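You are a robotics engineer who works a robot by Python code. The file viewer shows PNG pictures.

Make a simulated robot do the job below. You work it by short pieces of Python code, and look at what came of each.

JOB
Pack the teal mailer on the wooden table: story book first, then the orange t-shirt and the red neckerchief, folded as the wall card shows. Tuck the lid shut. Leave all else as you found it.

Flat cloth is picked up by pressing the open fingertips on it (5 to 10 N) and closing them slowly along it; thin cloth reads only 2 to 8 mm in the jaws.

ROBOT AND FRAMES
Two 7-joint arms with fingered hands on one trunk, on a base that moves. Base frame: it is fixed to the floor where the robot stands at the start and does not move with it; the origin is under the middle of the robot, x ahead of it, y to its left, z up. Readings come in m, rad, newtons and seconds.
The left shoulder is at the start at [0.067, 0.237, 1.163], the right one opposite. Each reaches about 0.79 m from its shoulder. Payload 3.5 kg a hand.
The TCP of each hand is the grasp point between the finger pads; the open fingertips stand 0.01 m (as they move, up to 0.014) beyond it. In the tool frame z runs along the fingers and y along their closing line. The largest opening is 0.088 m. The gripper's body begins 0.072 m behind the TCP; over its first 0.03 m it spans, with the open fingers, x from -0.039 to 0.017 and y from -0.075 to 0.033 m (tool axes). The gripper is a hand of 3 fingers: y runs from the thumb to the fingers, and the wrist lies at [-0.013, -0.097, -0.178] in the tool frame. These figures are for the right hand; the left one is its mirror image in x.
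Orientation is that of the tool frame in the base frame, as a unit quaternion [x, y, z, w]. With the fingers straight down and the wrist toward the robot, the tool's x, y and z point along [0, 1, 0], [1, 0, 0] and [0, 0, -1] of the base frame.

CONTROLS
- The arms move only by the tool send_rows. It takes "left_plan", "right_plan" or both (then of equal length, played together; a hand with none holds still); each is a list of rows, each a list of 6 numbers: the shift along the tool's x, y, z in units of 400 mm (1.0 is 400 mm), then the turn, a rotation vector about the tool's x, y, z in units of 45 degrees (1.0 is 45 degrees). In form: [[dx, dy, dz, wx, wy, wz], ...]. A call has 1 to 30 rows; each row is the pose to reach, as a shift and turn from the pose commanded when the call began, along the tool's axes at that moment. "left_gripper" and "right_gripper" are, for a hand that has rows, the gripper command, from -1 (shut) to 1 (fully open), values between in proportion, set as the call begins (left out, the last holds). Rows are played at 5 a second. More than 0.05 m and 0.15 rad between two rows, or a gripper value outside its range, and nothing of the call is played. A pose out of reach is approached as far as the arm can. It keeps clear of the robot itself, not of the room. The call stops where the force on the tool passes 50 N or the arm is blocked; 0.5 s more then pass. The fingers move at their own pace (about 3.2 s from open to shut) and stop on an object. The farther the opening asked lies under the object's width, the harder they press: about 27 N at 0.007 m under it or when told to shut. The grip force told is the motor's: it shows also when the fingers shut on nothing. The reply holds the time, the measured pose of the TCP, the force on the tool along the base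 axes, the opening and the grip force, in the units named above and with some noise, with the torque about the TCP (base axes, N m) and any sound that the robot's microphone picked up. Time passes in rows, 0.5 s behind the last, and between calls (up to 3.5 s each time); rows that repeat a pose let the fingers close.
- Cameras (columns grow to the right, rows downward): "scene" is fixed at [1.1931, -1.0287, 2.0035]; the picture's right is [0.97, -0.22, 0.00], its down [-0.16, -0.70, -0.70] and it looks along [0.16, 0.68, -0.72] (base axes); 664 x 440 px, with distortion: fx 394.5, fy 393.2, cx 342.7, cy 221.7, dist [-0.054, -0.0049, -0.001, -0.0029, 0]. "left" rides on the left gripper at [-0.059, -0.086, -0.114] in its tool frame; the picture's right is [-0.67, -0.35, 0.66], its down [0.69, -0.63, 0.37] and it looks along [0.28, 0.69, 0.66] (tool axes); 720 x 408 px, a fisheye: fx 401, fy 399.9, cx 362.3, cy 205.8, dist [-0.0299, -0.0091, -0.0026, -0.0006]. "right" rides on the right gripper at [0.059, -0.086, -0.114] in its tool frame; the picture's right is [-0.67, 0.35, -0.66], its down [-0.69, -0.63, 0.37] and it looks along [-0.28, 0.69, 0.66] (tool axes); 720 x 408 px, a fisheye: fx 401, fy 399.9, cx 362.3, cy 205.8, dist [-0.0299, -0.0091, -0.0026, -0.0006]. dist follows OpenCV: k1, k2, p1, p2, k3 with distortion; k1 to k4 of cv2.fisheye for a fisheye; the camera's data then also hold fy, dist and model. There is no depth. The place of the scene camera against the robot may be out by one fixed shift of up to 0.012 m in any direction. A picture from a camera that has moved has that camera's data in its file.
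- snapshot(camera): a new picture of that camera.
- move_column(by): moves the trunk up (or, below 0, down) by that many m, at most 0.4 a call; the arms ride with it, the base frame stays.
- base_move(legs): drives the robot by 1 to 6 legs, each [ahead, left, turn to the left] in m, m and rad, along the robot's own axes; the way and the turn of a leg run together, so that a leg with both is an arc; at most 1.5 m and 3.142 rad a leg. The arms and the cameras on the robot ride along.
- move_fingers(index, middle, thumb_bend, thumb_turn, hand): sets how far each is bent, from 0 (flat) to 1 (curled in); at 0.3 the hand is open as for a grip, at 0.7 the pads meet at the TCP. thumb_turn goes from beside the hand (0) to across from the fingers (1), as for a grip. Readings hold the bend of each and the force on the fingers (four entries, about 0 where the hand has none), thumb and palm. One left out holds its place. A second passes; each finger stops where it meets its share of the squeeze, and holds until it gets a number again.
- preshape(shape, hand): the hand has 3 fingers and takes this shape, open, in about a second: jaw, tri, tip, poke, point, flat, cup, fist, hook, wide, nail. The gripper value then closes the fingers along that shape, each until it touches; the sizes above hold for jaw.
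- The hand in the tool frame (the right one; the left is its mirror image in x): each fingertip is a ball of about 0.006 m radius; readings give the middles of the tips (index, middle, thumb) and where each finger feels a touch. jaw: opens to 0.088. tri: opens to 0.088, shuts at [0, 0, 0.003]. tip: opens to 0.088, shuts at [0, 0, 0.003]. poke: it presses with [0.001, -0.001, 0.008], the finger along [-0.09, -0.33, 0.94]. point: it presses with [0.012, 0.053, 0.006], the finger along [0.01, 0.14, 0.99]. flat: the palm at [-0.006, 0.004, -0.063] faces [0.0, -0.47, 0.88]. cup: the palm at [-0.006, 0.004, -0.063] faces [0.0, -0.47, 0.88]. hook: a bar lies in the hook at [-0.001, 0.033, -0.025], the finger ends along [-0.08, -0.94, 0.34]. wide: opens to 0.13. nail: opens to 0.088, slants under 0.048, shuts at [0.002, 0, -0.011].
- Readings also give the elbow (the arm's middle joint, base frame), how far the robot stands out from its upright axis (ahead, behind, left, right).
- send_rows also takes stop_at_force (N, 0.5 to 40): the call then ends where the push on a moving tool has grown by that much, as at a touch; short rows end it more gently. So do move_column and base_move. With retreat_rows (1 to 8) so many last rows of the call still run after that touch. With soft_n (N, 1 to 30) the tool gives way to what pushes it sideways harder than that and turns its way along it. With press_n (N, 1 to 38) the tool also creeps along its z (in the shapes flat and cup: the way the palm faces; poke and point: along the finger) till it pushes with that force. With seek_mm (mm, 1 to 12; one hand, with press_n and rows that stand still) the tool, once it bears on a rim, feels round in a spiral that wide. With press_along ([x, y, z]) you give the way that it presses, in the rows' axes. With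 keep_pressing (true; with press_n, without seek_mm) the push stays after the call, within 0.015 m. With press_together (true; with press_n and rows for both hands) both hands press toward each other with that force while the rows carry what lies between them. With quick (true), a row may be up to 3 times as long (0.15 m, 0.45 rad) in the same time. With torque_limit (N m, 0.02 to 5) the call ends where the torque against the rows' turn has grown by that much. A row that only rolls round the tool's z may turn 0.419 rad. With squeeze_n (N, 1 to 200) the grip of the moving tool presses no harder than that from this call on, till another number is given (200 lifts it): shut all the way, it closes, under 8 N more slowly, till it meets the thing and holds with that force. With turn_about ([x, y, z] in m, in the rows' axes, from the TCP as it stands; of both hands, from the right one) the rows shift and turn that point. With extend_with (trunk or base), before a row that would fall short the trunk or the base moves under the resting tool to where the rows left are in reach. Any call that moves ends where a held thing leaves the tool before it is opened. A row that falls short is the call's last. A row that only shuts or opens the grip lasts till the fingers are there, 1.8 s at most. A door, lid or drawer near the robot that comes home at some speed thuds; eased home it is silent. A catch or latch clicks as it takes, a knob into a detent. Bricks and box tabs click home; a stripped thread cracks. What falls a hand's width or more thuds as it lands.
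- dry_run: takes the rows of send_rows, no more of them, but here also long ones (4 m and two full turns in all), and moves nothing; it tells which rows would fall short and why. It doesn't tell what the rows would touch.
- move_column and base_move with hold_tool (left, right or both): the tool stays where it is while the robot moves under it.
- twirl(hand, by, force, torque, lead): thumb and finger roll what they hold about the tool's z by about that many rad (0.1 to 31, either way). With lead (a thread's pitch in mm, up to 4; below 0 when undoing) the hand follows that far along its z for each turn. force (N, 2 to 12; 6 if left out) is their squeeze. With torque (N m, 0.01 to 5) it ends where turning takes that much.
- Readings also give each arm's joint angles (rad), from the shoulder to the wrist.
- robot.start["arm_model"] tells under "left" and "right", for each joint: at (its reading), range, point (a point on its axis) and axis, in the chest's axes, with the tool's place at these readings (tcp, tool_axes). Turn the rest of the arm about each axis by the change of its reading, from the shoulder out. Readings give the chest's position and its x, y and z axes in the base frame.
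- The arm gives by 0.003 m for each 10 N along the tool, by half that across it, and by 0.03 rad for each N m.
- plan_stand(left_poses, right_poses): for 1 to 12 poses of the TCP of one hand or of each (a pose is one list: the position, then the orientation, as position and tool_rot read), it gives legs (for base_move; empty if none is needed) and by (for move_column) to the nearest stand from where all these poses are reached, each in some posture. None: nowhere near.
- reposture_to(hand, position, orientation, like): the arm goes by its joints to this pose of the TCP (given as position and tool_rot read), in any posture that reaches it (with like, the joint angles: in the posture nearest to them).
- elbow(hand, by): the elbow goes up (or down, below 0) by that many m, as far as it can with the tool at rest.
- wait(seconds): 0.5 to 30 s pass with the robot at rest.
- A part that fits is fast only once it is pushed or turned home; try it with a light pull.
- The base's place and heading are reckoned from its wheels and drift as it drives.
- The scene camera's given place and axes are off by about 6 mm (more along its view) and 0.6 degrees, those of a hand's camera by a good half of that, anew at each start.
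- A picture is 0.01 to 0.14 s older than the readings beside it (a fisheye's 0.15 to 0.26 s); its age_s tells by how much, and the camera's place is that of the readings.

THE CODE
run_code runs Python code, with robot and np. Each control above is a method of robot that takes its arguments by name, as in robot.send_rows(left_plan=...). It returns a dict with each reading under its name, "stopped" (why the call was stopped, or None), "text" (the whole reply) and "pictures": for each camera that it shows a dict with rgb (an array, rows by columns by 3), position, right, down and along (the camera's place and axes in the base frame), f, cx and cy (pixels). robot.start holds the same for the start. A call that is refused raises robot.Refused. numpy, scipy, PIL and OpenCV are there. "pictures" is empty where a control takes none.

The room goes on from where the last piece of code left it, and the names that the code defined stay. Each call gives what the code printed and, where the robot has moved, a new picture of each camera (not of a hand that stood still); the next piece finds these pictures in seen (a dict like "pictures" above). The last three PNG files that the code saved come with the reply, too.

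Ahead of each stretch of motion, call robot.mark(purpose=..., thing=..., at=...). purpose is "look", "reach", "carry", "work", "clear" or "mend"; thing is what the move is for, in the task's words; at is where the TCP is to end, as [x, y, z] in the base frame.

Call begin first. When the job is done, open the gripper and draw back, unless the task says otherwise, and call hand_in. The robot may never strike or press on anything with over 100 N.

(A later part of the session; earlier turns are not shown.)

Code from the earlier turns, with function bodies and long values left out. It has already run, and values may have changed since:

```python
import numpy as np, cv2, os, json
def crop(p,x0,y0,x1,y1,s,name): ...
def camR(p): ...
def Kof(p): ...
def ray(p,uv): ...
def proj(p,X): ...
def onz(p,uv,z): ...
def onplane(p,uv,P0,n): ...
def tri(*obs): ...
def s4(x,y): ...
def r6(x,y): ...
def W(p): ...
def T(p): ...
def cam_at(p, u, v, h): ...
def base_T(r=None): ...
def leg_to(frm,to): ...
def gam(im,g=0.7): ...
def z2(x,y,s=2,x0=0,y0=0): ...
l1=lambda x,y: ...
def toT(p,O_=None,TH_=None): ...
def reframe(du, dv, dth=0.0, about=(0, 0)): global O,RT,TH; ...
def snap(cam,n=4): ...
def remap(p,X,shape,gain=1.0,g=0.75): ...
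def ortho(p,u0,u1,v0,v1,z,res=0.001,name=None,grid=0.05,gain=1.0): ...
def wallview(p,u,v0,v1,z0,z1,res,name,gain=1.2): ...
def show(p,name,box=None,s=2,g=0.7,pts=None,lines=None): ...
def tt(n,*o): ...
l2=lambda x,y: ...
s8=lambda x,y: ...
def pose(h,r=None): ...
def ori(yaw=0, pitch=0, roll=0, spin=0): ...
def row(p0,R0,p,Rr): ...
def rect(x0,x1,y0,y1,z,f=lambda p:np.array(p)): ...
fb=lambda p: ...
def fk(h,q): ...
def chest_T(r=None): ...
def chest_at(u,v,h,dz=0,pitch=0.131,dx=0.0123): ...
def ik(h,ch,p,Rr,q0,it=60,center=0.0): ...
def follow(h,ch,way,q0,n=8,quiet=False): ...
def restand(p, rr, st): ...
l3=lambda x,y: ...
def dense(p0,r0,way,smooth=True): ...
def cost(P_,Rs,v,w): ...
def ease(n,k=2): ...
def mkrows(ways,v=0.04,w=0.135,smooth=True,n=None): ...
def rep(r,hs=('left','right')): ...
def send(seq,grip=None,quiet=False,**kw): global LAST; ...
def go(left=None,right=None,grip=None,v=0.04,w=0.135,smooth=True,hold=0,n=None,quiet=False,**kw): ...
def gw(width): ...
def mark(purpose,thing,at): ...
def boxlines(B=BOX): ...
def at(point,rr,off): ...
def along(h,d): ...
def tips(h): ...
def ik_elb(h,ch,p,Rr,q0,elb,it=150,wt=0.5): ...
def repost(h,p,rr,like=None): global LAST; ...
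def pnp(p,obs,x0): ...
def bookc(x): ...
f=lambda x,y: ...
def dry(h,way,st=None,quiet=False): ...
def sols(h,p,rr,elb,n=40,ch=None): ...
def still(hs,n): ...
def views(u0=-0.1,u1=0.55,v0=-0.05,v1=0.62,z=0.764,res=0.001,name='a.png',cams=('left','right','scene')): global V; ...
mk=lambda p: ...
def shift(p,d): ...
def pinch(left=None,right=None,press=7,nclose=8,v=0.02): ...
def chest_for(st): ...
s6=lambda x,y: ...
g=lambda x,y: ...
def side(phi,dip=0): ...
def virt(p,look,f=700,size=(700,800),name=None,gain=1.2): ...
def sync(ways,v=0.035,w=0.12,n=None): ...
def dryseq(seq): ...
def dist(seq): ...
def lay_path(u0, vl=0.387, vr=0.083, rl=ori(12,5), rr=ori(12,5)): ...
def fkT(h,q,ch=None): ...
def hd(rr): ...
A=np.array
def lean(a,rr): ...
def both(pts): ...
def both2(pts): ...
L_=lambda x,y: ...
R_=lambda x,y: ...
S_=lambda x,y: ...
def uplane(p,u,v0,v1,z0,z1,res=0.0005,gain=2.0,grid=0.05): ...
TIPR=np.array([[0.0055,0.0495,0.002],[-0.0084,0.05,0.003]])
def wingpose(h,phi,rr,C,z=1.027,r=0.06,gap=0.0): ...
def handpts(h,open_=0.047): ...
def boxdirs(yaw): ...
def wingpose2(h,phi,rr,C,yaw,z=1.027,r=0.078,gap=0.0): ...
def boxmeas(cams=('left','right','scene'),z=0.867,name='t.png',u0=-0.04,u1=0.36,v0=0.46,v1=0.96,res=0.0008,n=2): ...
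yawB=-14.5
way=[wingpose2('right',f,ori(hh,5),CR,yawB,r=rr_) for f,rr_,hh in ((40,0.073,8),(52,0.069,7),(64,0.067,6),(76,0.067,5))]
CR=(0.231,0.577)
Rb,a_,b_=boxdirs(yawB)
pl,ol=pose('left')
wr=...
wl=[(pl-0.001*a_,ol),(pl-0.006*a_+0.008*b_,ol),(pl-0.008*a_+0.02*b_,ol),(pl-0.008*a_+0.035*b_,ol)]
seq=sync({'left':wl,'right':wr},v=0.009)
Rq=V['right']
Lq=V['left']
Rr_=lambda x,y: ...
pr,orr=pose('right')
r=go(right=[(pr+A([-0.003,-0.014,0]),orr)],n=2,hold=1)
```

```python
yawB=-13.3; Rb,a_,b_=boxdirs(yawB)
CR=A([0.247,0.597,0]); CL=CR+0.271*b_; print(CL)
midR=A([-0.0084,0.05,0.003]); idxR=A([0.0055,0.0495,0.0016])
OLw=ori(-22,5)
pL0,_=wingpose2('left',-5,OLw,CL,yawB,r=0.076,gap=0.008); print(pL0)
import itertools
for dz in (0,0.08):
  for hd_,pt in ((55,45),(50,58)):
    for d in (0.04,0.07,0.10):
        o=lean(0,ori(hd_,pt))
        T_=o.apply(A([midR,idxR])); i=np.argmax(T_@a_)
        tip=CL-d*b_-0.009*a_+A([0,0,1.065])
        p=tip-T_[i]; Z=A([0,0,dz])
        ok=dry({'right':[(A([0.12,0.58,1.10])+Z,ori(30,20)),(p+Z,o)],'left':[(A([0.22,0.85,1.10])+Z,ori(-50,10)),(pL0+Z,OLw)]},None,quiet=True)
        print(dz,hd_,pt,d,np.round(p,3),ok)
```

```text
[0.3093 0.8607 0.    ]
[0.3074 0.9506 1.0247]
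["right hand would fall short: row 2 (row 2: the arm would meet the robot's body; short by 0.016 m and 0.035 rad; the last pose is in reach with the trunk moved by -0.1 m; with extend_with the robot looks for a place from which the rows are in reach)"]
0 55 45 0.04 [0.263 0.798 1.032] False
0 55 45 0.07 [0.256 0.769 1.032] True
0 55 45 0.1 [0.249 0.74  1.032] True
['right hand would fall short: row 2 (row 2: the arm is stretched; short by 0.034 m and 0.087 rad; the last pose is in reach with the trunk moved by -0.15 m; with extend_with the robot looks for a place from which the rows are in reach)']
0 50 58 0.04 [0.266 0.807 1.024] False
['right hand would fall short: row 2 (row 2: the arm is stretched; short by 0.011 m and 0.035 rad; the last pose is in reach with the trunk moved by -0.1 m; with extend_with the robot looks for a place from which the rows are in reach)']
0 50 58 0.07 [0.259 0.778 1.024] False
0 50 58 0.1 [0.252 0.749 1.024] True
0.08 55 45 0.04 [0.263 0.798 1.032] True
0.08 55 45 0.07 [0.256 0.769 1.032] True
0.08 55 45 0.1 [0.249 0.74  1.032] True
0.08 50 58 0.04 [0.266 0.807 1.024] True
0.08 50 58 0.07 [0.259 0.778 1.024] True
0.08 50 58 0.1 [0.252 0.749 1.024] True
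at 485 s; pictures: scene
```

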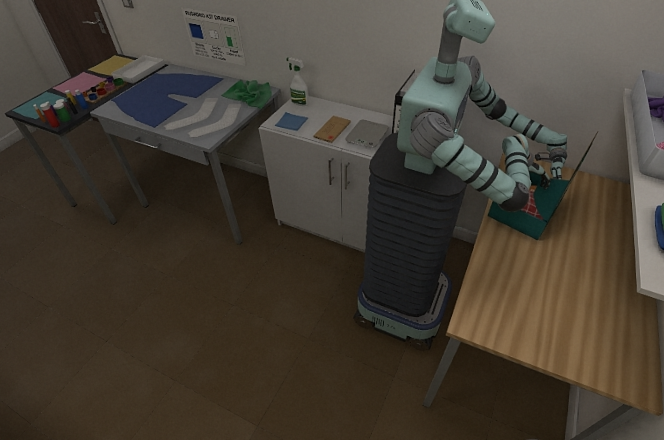

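```python
ORs=ori(44,35)
T_=ORs.apply(A([midR,idxR])); i=np.argmax(T_@a_)
pS=CL-0.075*b_-0.0105*a_+A([0,0,1.062])-T_[i]; print(pS)
pl,ol=pose('left')
ways={'left':[(A([0.215,0.73,1.012]),Rb*lean(18,ori(-60,25))),(A([0.225,0.84,1.06]),lean(8,ori(-52,12))),(A([0.255,0.925,1.095]),ori(-33,6)),(pL0+A([0,0.002,0.06]),OLw),(pL0,OLw)],
      'right':[(A([0.123,0.568,1.06]),ori(14,5)),(A([0.135,0.585,1.105]),ori(24,14)),(A([0.19,0.675,1.09]),ori(36,27)),(pS-0.014*a_+A([0,0,0.005]),ORs),(pS,ORs)]}
seq=sync(ways,v=0.025,w=0.11)
print(len(seq['left']))
if dryseq(seq) is True:
    mark('reach','mailer lid and left wing',pL0)
    r=send(seq)
    print(tips('right'),tips('left'))
    boxmeas()
```

```text
[0.2453 0.7666 1.0358]
22
['every row is in reach']
left p [0.3086 0.9513 1.0229] z [ 0.08 -0.04 -1.  ] F [-1.7 -2.5  2.5] w 0.0795 g 0.1 ff [0.1, 0.0, 0.0, 0.0, 0.0, 0.1] elb [-0.07  0.98  1.26] q [ 0.7   1.15 -0.79  1.09  1.99 -0.82 -0.38]
right p [0.2446 0.7666 1.0363] z [ 0.41  0.4  -0.82] F [ 0.1  1.  -1. ] w 0.0876 g 0.1 ff [0.1, 0.0, 0.1, 0.1, 0.1, 0.0] elb [0.03 0.37 1.23] q [ 1.24 -0.13 -1.5   0.92 -0.04 -0.62  1.82]
[[0.2707 0.7989 1.0625]
 [0.2814 0.7904 1.062 ]
 [0.2151 0.7388 1.0067]] [[0.3493 0.9293 1.0242]
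 [0.3549 0.9422 1.024 ]
 [0.2653 0.9687 1.0171]]
at 490 s; pictures: scene, right, left, t.png
```

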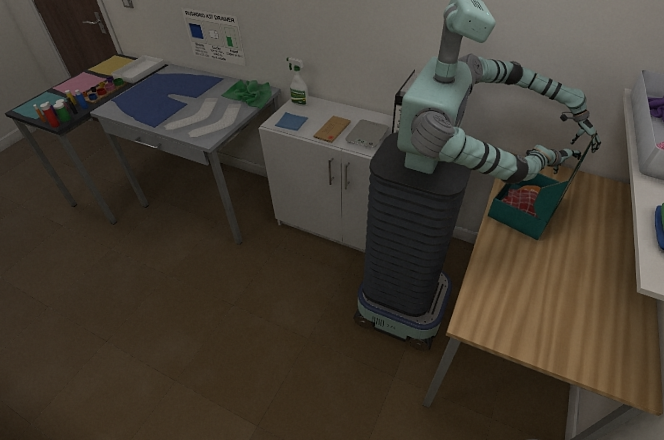

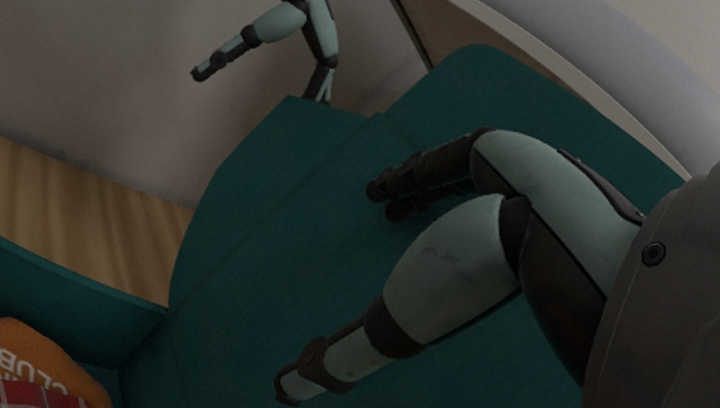

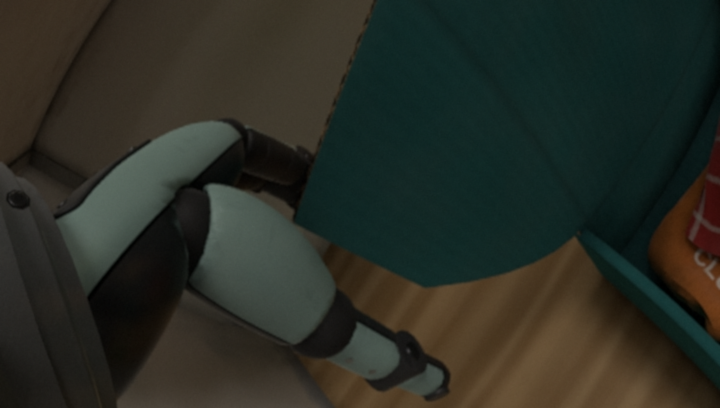

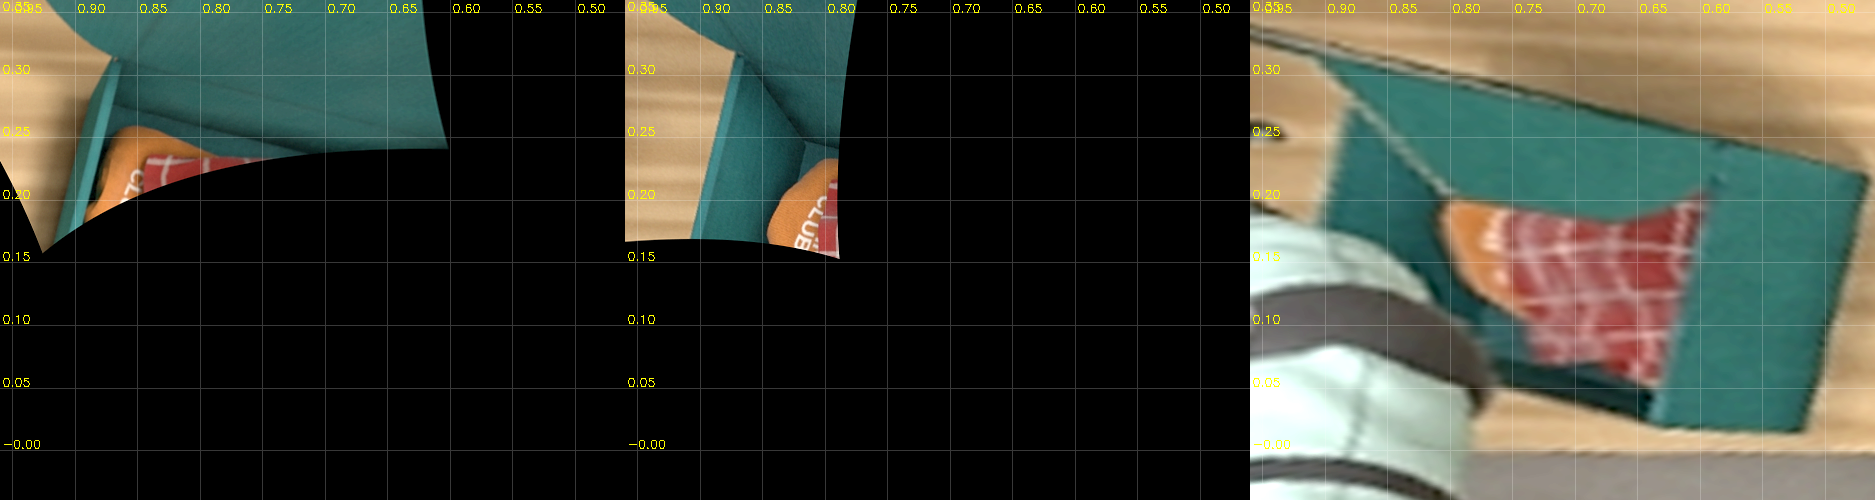

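```python
way=[wingpose2('left',f,OLw,CL,yawB,r=rr_) for f,rr_ in ((0,0.076),(10,0.076),(20,0.076),(32,0.076))]
if dry('left',way):
    mark('work','mailer left wing',way[-1][0])
    r=go(left=way,v=0.009,hold=1)
    print(r['left_finger forces'],r['right_finger forces'],r.get('sound'))
    boxmeas()
```

```text
['every row is in reach']
left p [0.2516 0.9603 1.0254] z [ 0.09 -0.03 -1.  ] F [ 4.  -0.3  3.4] w 0.0789 g 0.1 ff [3.0, 0.0, 0.0, 0.0, 0.0, 0.0] elb [-0.13  1.01  1.28] q [ 0.52  1.33 -0.75  1.37  1.97 -0.69 -0.33]
[3.0, 0.0, 0.0, 0.0, 0.0, 0.0] [0.1, 3.5, 0.0, 0.0, 0.1, 0.0] None
at 493 s; pictures: scene, left, t.png
```

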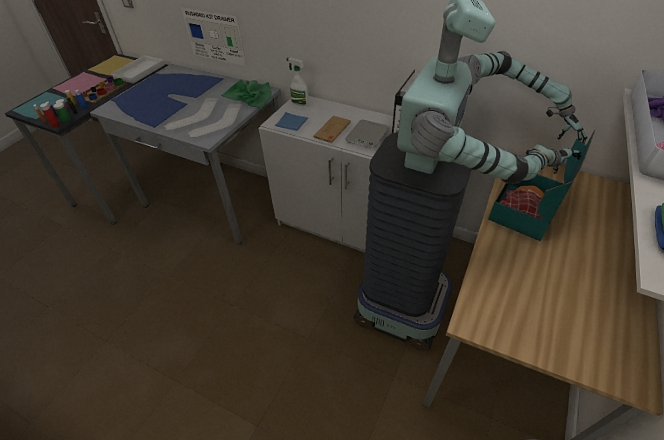

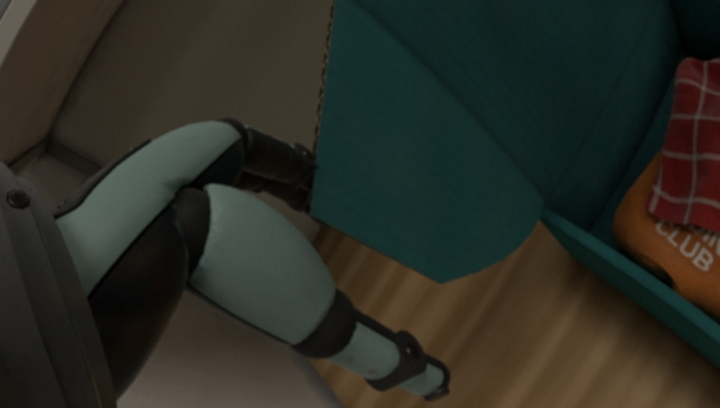

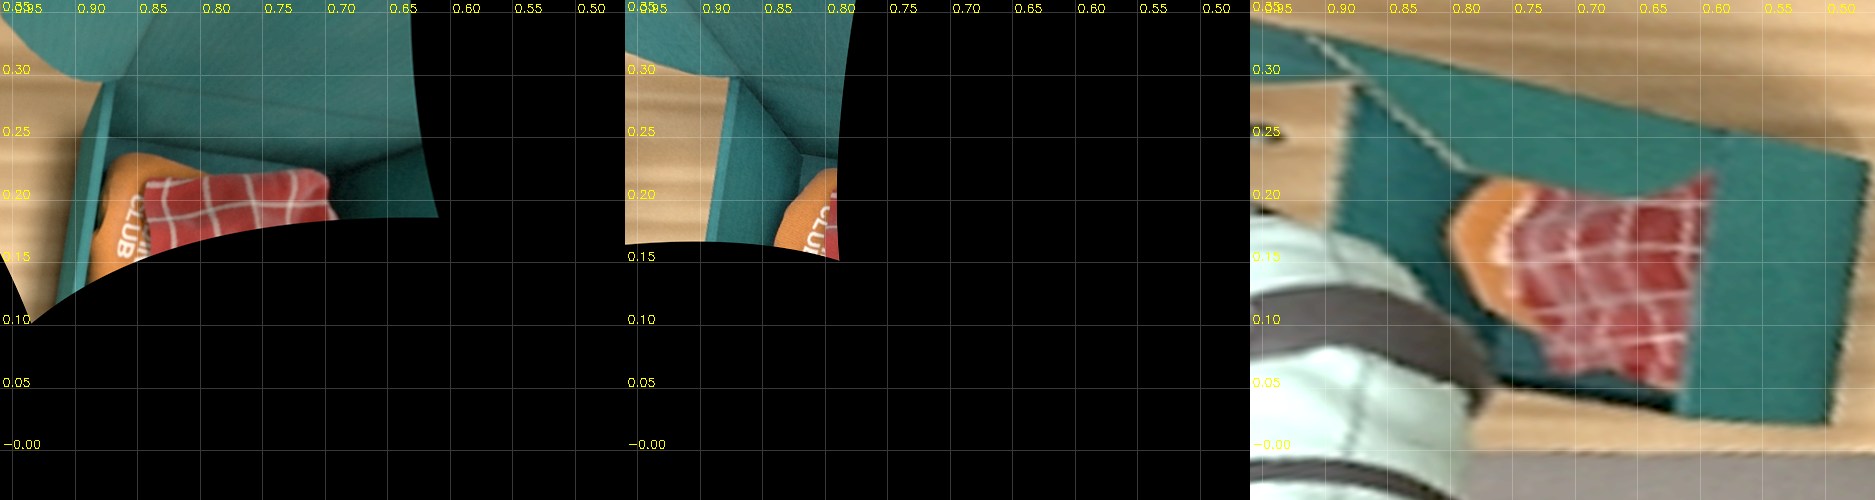

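```python
yawB=-7.5; Rb,a_,b_=boxdirs(yawB); CL=A([0.292,0.868,0])
t0=tips('left')[0]; d=t0-CL; print(t0,np.degrees(np.arctan2(-d@a_,d@b_)),np.hypot(d[0],d[1]))
way=[wingpose2('left',f,ori(hh,5),CL,yawB,r=rr_) for f,rr_,hh in ((24,0.077,-21),(36,0.075,-20),(48,0.072,-19),(60,0.07,-18),(72,0.068,-17))]
print([np.round(w[0],3) for w in way])
if dry('left',way):
    mark('work','mailer left wing',way[-1][0])
    r=go(left=way,v=0.009,hold=1)
    print(r['left_finger forces'],r['right_finger forces'],r.get('sound'))
    boxmeas()
```

```text
[0.2923 0.9384 1.0269] 7.240193214532573 0.07037407319039073
[array([0.236, 0.968, 1.025]), array([0.221, 0.961, 1.025]), array([0.209, 0.951, 1.025]), array([0.198, 0.94 , 1.025]), array([0.19 , 0.927, 1.025])]
['every row is in reach']
left p [0.1888 0.9272 1.0249] z [ 0.08 -0.03 -1.  ] F [2.9 1.2 4.2] w 0.0795 g 0.0 ff [2.0, 0.1, 0.1, 0.0, 0.0, 0.0] elb [-0.17  1.03  1.33] q [ 0.42  1.56 -0.87  1.76  1.52 -0.42  0.2 ]
[2.0, 0.1, 0.1, 0.0, 0.0, 0.0] [0.0, 1.9, 0.0, 0.1, 0.1, 0.0] None
at 495 s; pictures: scene, left, t.png
```

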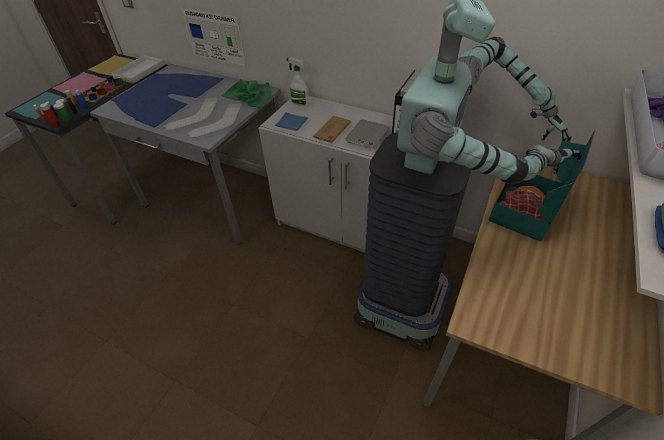

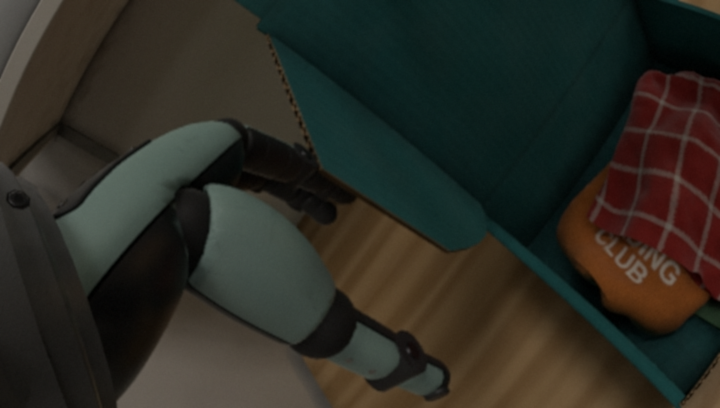

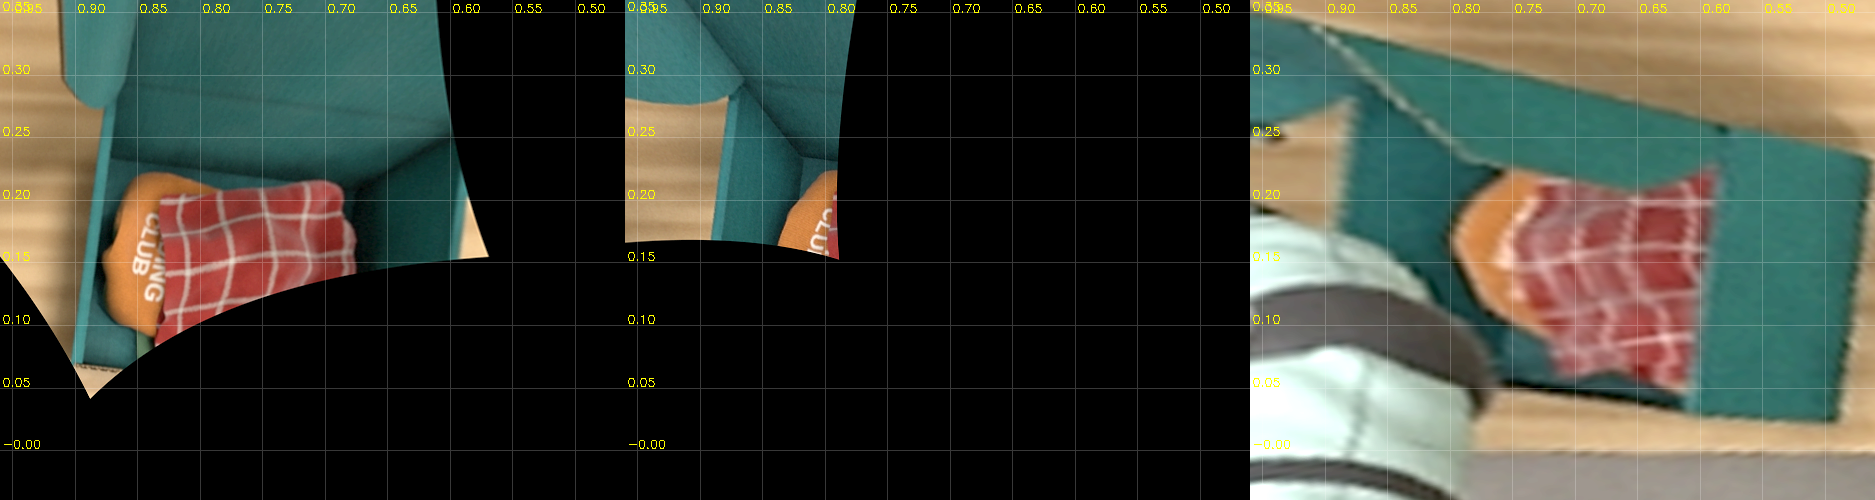

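```python
yawB=-7.0; Rb,a_,b_=boxdirs(yawB); CL=A([0.291,0.866,0])
way=[wingpose2('left',f,ori(hh,5),CL,yawB,r=rr_) for f,rr_,hh in ((84,0.069,-17),(96,0.07,-18),(108,0.072,-20),(118,0.073,-22))]
print([np.round(w[0],3) for w in way])
if dry('left',way):
    mark('work','mailer left wing',way[-1][0])
    r=go(left=way,v=0.009,hold=1)
    print(r['left_finger forces'],r['right_finger forces'],r.get('sound'))
    boxmeas()
    show(V['left'],'a.png',s=2,g=0.6); show(V['right'],'b.png',s=2,g=0.6)
```

```text
[array([0.181, 0.912, 1.025]), array([0.176, 0.899, 1.025]), array([0.174, 0.885, 1.025]), array([0.175, 0.874, 1.025])]
['every row is in reach']
left p [0.1756 0.8736 1.0243] z [ 0.08 -0.03 -1.  ] F [-2.1  2.   3.3] w 0.0786 g 0.0 ff [1.4, 0.0, 0.1, 0.0, 0.0, 0.0] elb [-0.16  1.02  1.32] q [ 0.41  1.53 -0.85  1.9   1.3  -0.49  0.41]
[1.4, 0.0, 0.1, 0.0, 0.0, 0.0] [0.0, 0.0, 0.0, 0.0, 0.0, 0.0] None
at 498 s; pictures: scene, left, t.png, a.png, b.png
```

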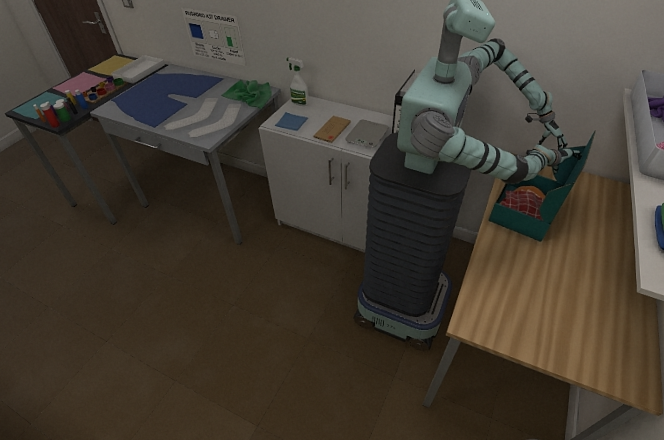

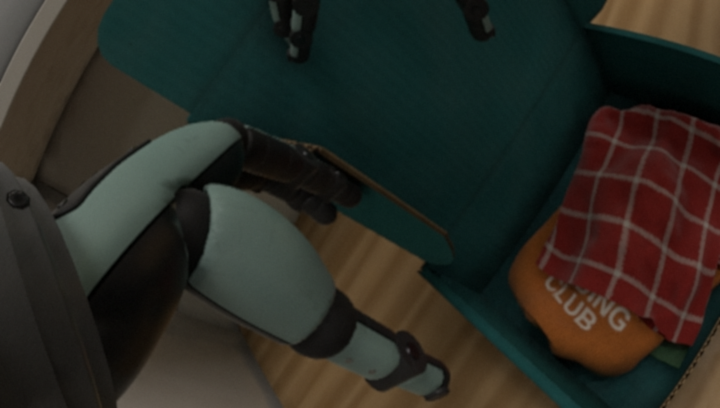

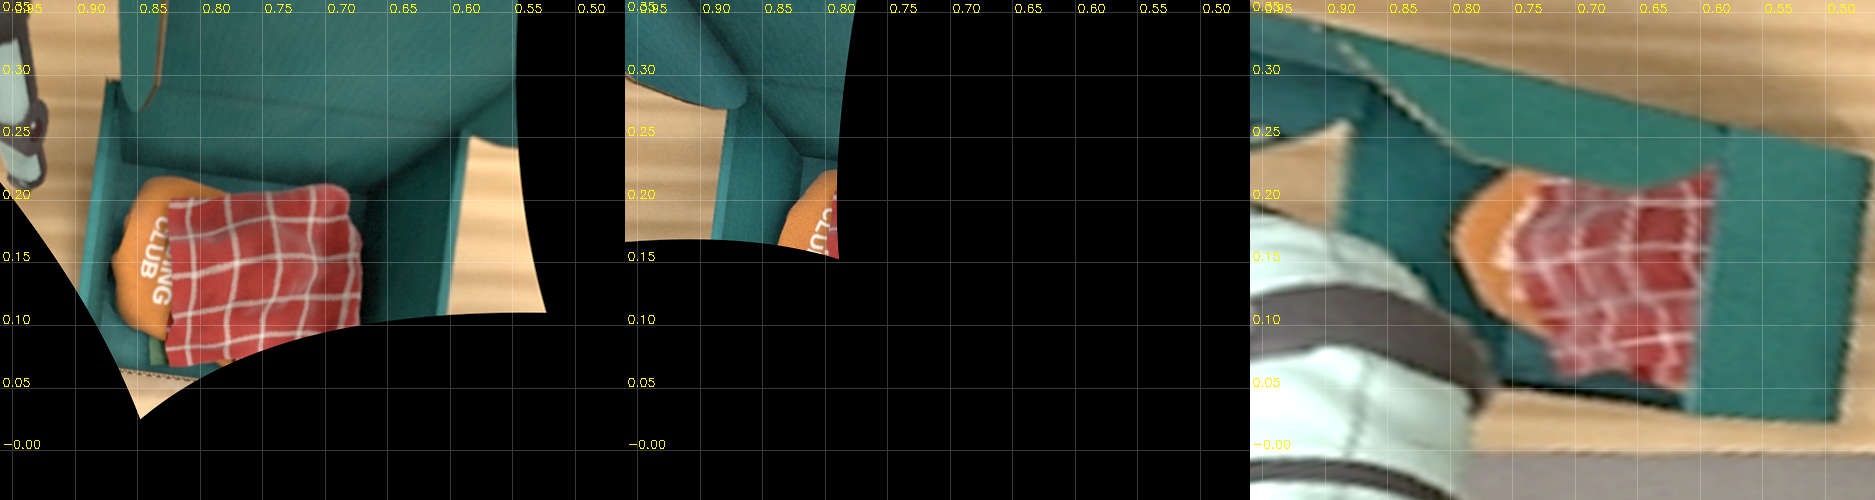

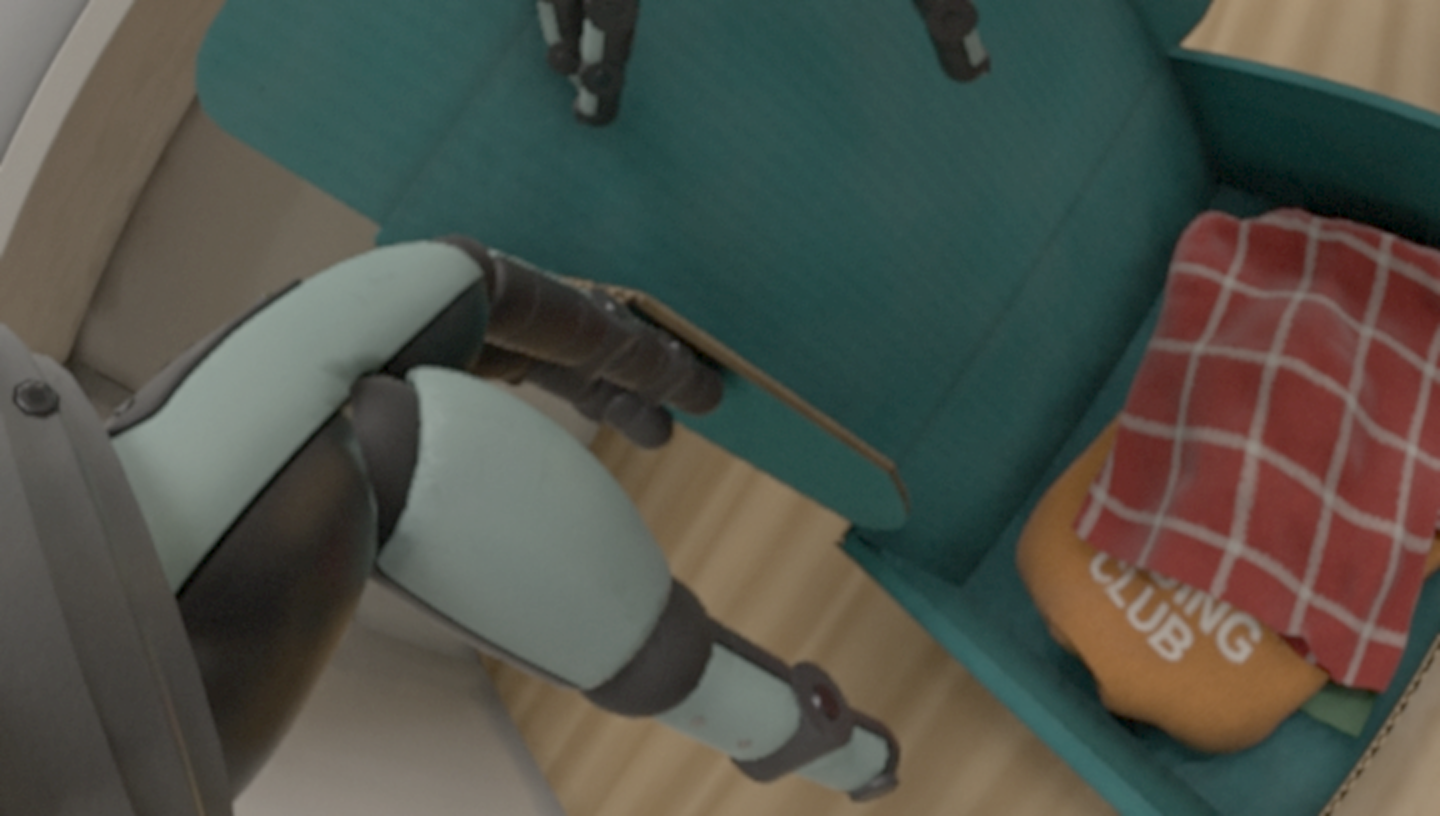

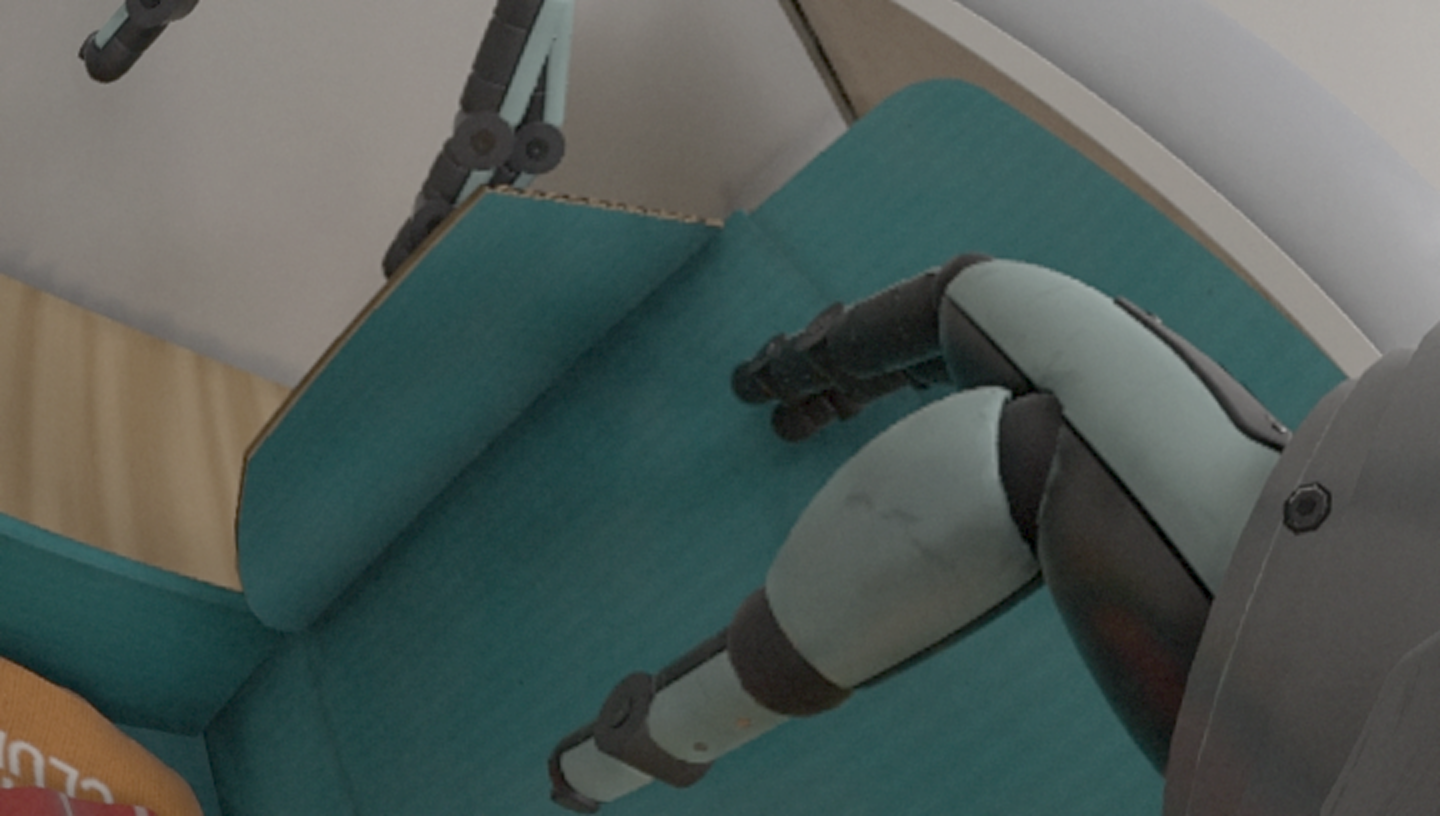

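```python
Lq,Rq=V['left'],V['right']
l2=lambda x,y:(Lq,(x/2-0.25,y/2-0.25)); r2=lambda x,y:(Rq,(x/2-0.25,y/2-0.25))
tt('lid corner L',l2(376,243),r2(738,211))
tt('flap root L',l2(383,228),r2(750,213))
tt('wing top',l2(635,293),r2(485,187))
tt('wing mid',l2(893,467),r2(246,455))
for nm,q in {'back left outer':l2(840,543),'back right inner':l2(1170,55),'right rim':l2(1436,122),'left rim outer':l2(1118,812),'front rim':l2(1325,812),'front rim2':l2(1438,640),'hinge1':l2(950,385),'hinge2':l2(1130,115)}.items():
    print(nm,np.round(onz(*q,0.867),4))
```

```text
lid corner L [0.302  0.8625 1.0901] [[1.6, 1.8], [2.2, -1.0]]
flap root L [0.2999 0.8576 1.0915] [[0.9, 1.0], [1.3, -0.6]]
wing top [0.2105 0.842  1.0538] [[2.9, 2.5], [3.6, -1.3]]
wing mid [0.2066 0.8421 0.9667] [[-1.1, -0.7], [-1.4, 0.4]]
back left outer [[0.2953 0.8739 0.867 ]]
back right inner [[0.2548 0.5912 0.867 ]]
right rim [[0.1097 0.6084 0.867 ]]
left rim outer [[0.1276 0.8978 0.867 ]]
front rim [[0.0645 0.8638 0.867 ]]
front rim2 [[0.0566 0.8032 0.867 ]]
hinge1 [[0.2865 0.7911 0.867 ]]
hinge2 [[0.2633 0.6344 0.867 ]]
at 498 s; pictures: none, as the robot has not moved
```

```python
yawB=-7.7; Rb,a_,b_=boxdirs(yawB); ez=A([0,0,1.0])
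HC=A([0.2773,0.7297,0.866]); LL=0.225
def lidax(th):
    t=np.radians(th); d=-np.cos(t)*a_+np.sin(t)*ez; n=np.sin(t)*a_+np.cos(t)*ez   # along the lid, outer normal
    return d,n
def flappose(h,phi,rr,bb,th=91,r=0.064,gap=0.0):
    d,n=lidax(th); f=np.radians(phi); e=np.cos(f)*d-np.sin(f)*n; m=np.sin(f)*d+np.cos(f)*n
    T_=rr.apply(TIPR*A([1 if h=='right' else -1,1,1])); i=np.argmin(T_@m)
    return (HC+LL*d+bb*b_+r*e+(0.009+gap)*m-T_[i],rr)
OLf=ori(-12,5); ORs2=ori(32,54)
T_=ORs2.apply(A([midR,idxR])); i=np.argmax(T_@a_)
d,n=lidax(91)
pS=HC+0.184*d+0.018*b_-0.0095*n-T_[i]
pF,_=flappose('left',0,OLf,0.055,gap=0.008); print(pS,pF)
pr,orr=pose('right')
ways={'left':[(A([0.176,0.905,1.055]),ori(-22,5)),(A([0.195,0.895,1.13]),ori(-20,5)),(A([0.225,0.845,1.192]),ori(-16,5)),(pF+A([0,0.008,0.04]),OLf),(pF,OLf)],
      'right':[(pr-0.004*a_,orr),(pr*0.6+pS*0.4-0.012*a_,ori(39,43)),(pS-0.012*a_,ORs2),(pS-0.006*a_,ORs2),(pS,ORs2)]}
seq=sync(ways,v=0.025,w=0.11)
fold=[flappose('left',f,OLf,0.055) for f in (35,70,112)]
print(len(seq['left']), dry('left',ways['left']+fold,quiet=True))
if dryseq(seq) is True:
    mark('reach','mailer front flap',pF)
    r=send(seq)
    print(tips('right'),tips('left'))
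```

```text
[0.242  0.7386 1.0115] [0.2593 0.7969 1.1523]
15 True
['every row is in reach']
left p [0.2582 0.7962 1.1523] z [ 0.09 -0.02 -1.  ] F [-0.2 -0.2  1.7] w 0.0801 g 0.2 ff [0.8, 0.0, 0.0, 0.0, 0.0, 0.0] elb [-0.08  1.    1.33] q [ 0.87  1.36 -0.84  1.92  1.39 -1.09  0.94]
right p [0.2415 0.7387 1.0109] z [ 0.69  0.43 -0.58] F [-2.3 -0.8  0.6] w 0.0873 g 0.2 ff [0.0, 1.1, 0.0, 0.0, 0.0, 0.0] elb [-0.02  0.37  1.16] q [ 0.96 -0.21 -1.47  0.8  -0.74 -0.96  2.37]
[[0.2643 0.7591 1.0493]
 [0.273  0.7475 1.049 ]
 [0.2174 0.7238 0.9695]] [[0.3025 0.7818 1.1527]
 [0.3054 0.795  1.1537]
 [0.2127 0.8061 1.1463]]
at 501 s; pictures: scene, right, left
```

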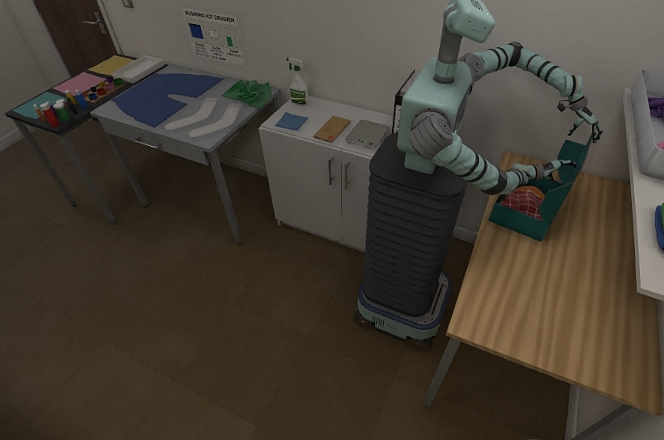

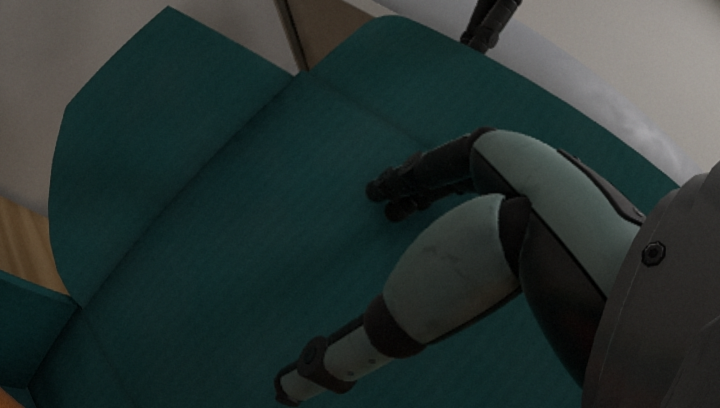

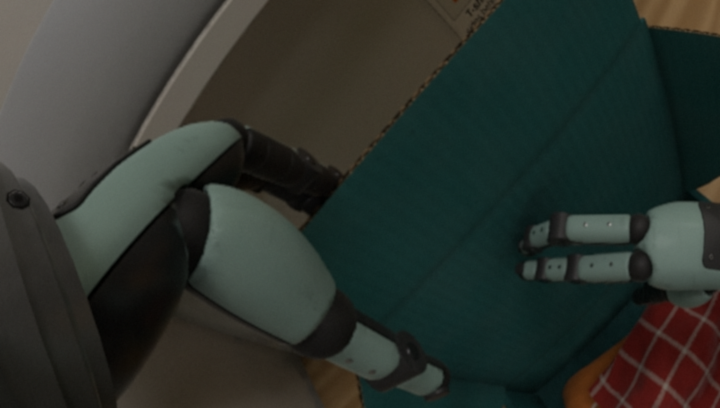

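```python
way=[flappose('left',f,OLf,0.055) for f in (5,17,29,41)]
if dry('left',way):
    mark('work','mailer front flap',way[-1][0])
    r=go(left=way,v=0.008,hold=1)
    print(r['left_finger forces'],r['right_finger forces'],r.get('sound'))
    V['scene']=snap('scene',n=2); show(V['scene'],'s.png',box=(470,100,620,260),s=6,g=0.6)
```

```text
['every row is in reach']
left p [0.2081 0.8035 1.1448] z [ 0.09 -0.02 -1.  ] F [ 4.6 -1.7  2.9] w 0.0795 g 0.1 ff [3.5, 1.0, 0.0, 0.0, 0.0, 0.1] elb [-0.13  1.01  1.35] q [ 0.75  1.52 -0.81  2.11  1.31 -1.02  1.05]
[3.5, 1.0, 0.0, 0.0, 0.0, 0.1] [0.0, 6.1, 0.0, 0.0, 0.1, 0.0] None
at 504 s; pictures: scene, left, s.png
```

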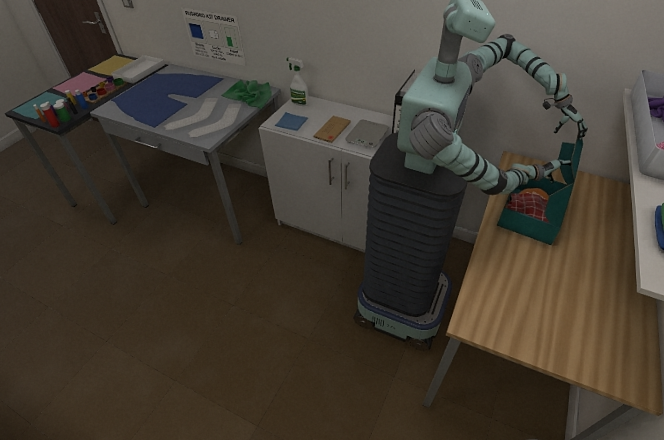

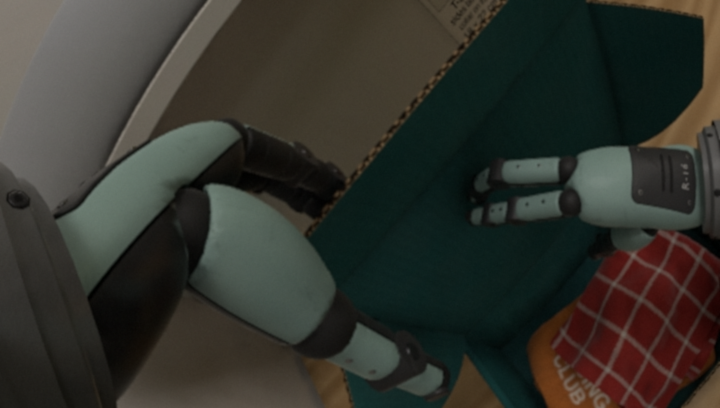

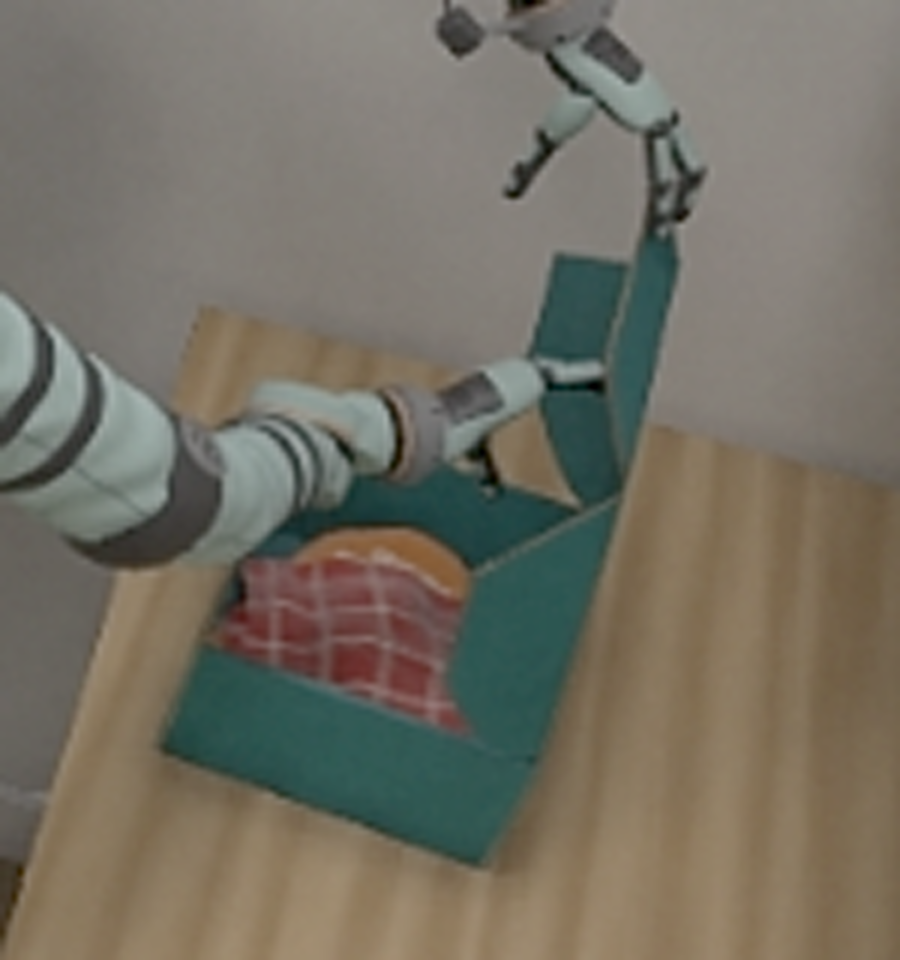

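```python
boxmeas(u0=0.0,u1=0.40)
show(V['left'],'a.png',s=2,g=0.6); show(V['right'],'b.png',s=2,g=0.6)
print(tips('left'),tips('right'))
```

```text
[[0.252  0.7886 1.1462]
 [0.2552 0.8027 1.1463]
 [0.1625 0.813  1.1387]] [[0.2628 0.7605 1.0487]
 [0.2711 0.7489 1.0464]
 [0.2161 0.7247 0.969 ]]
at 504 s; pictures: t.png, a.png, b.png
```

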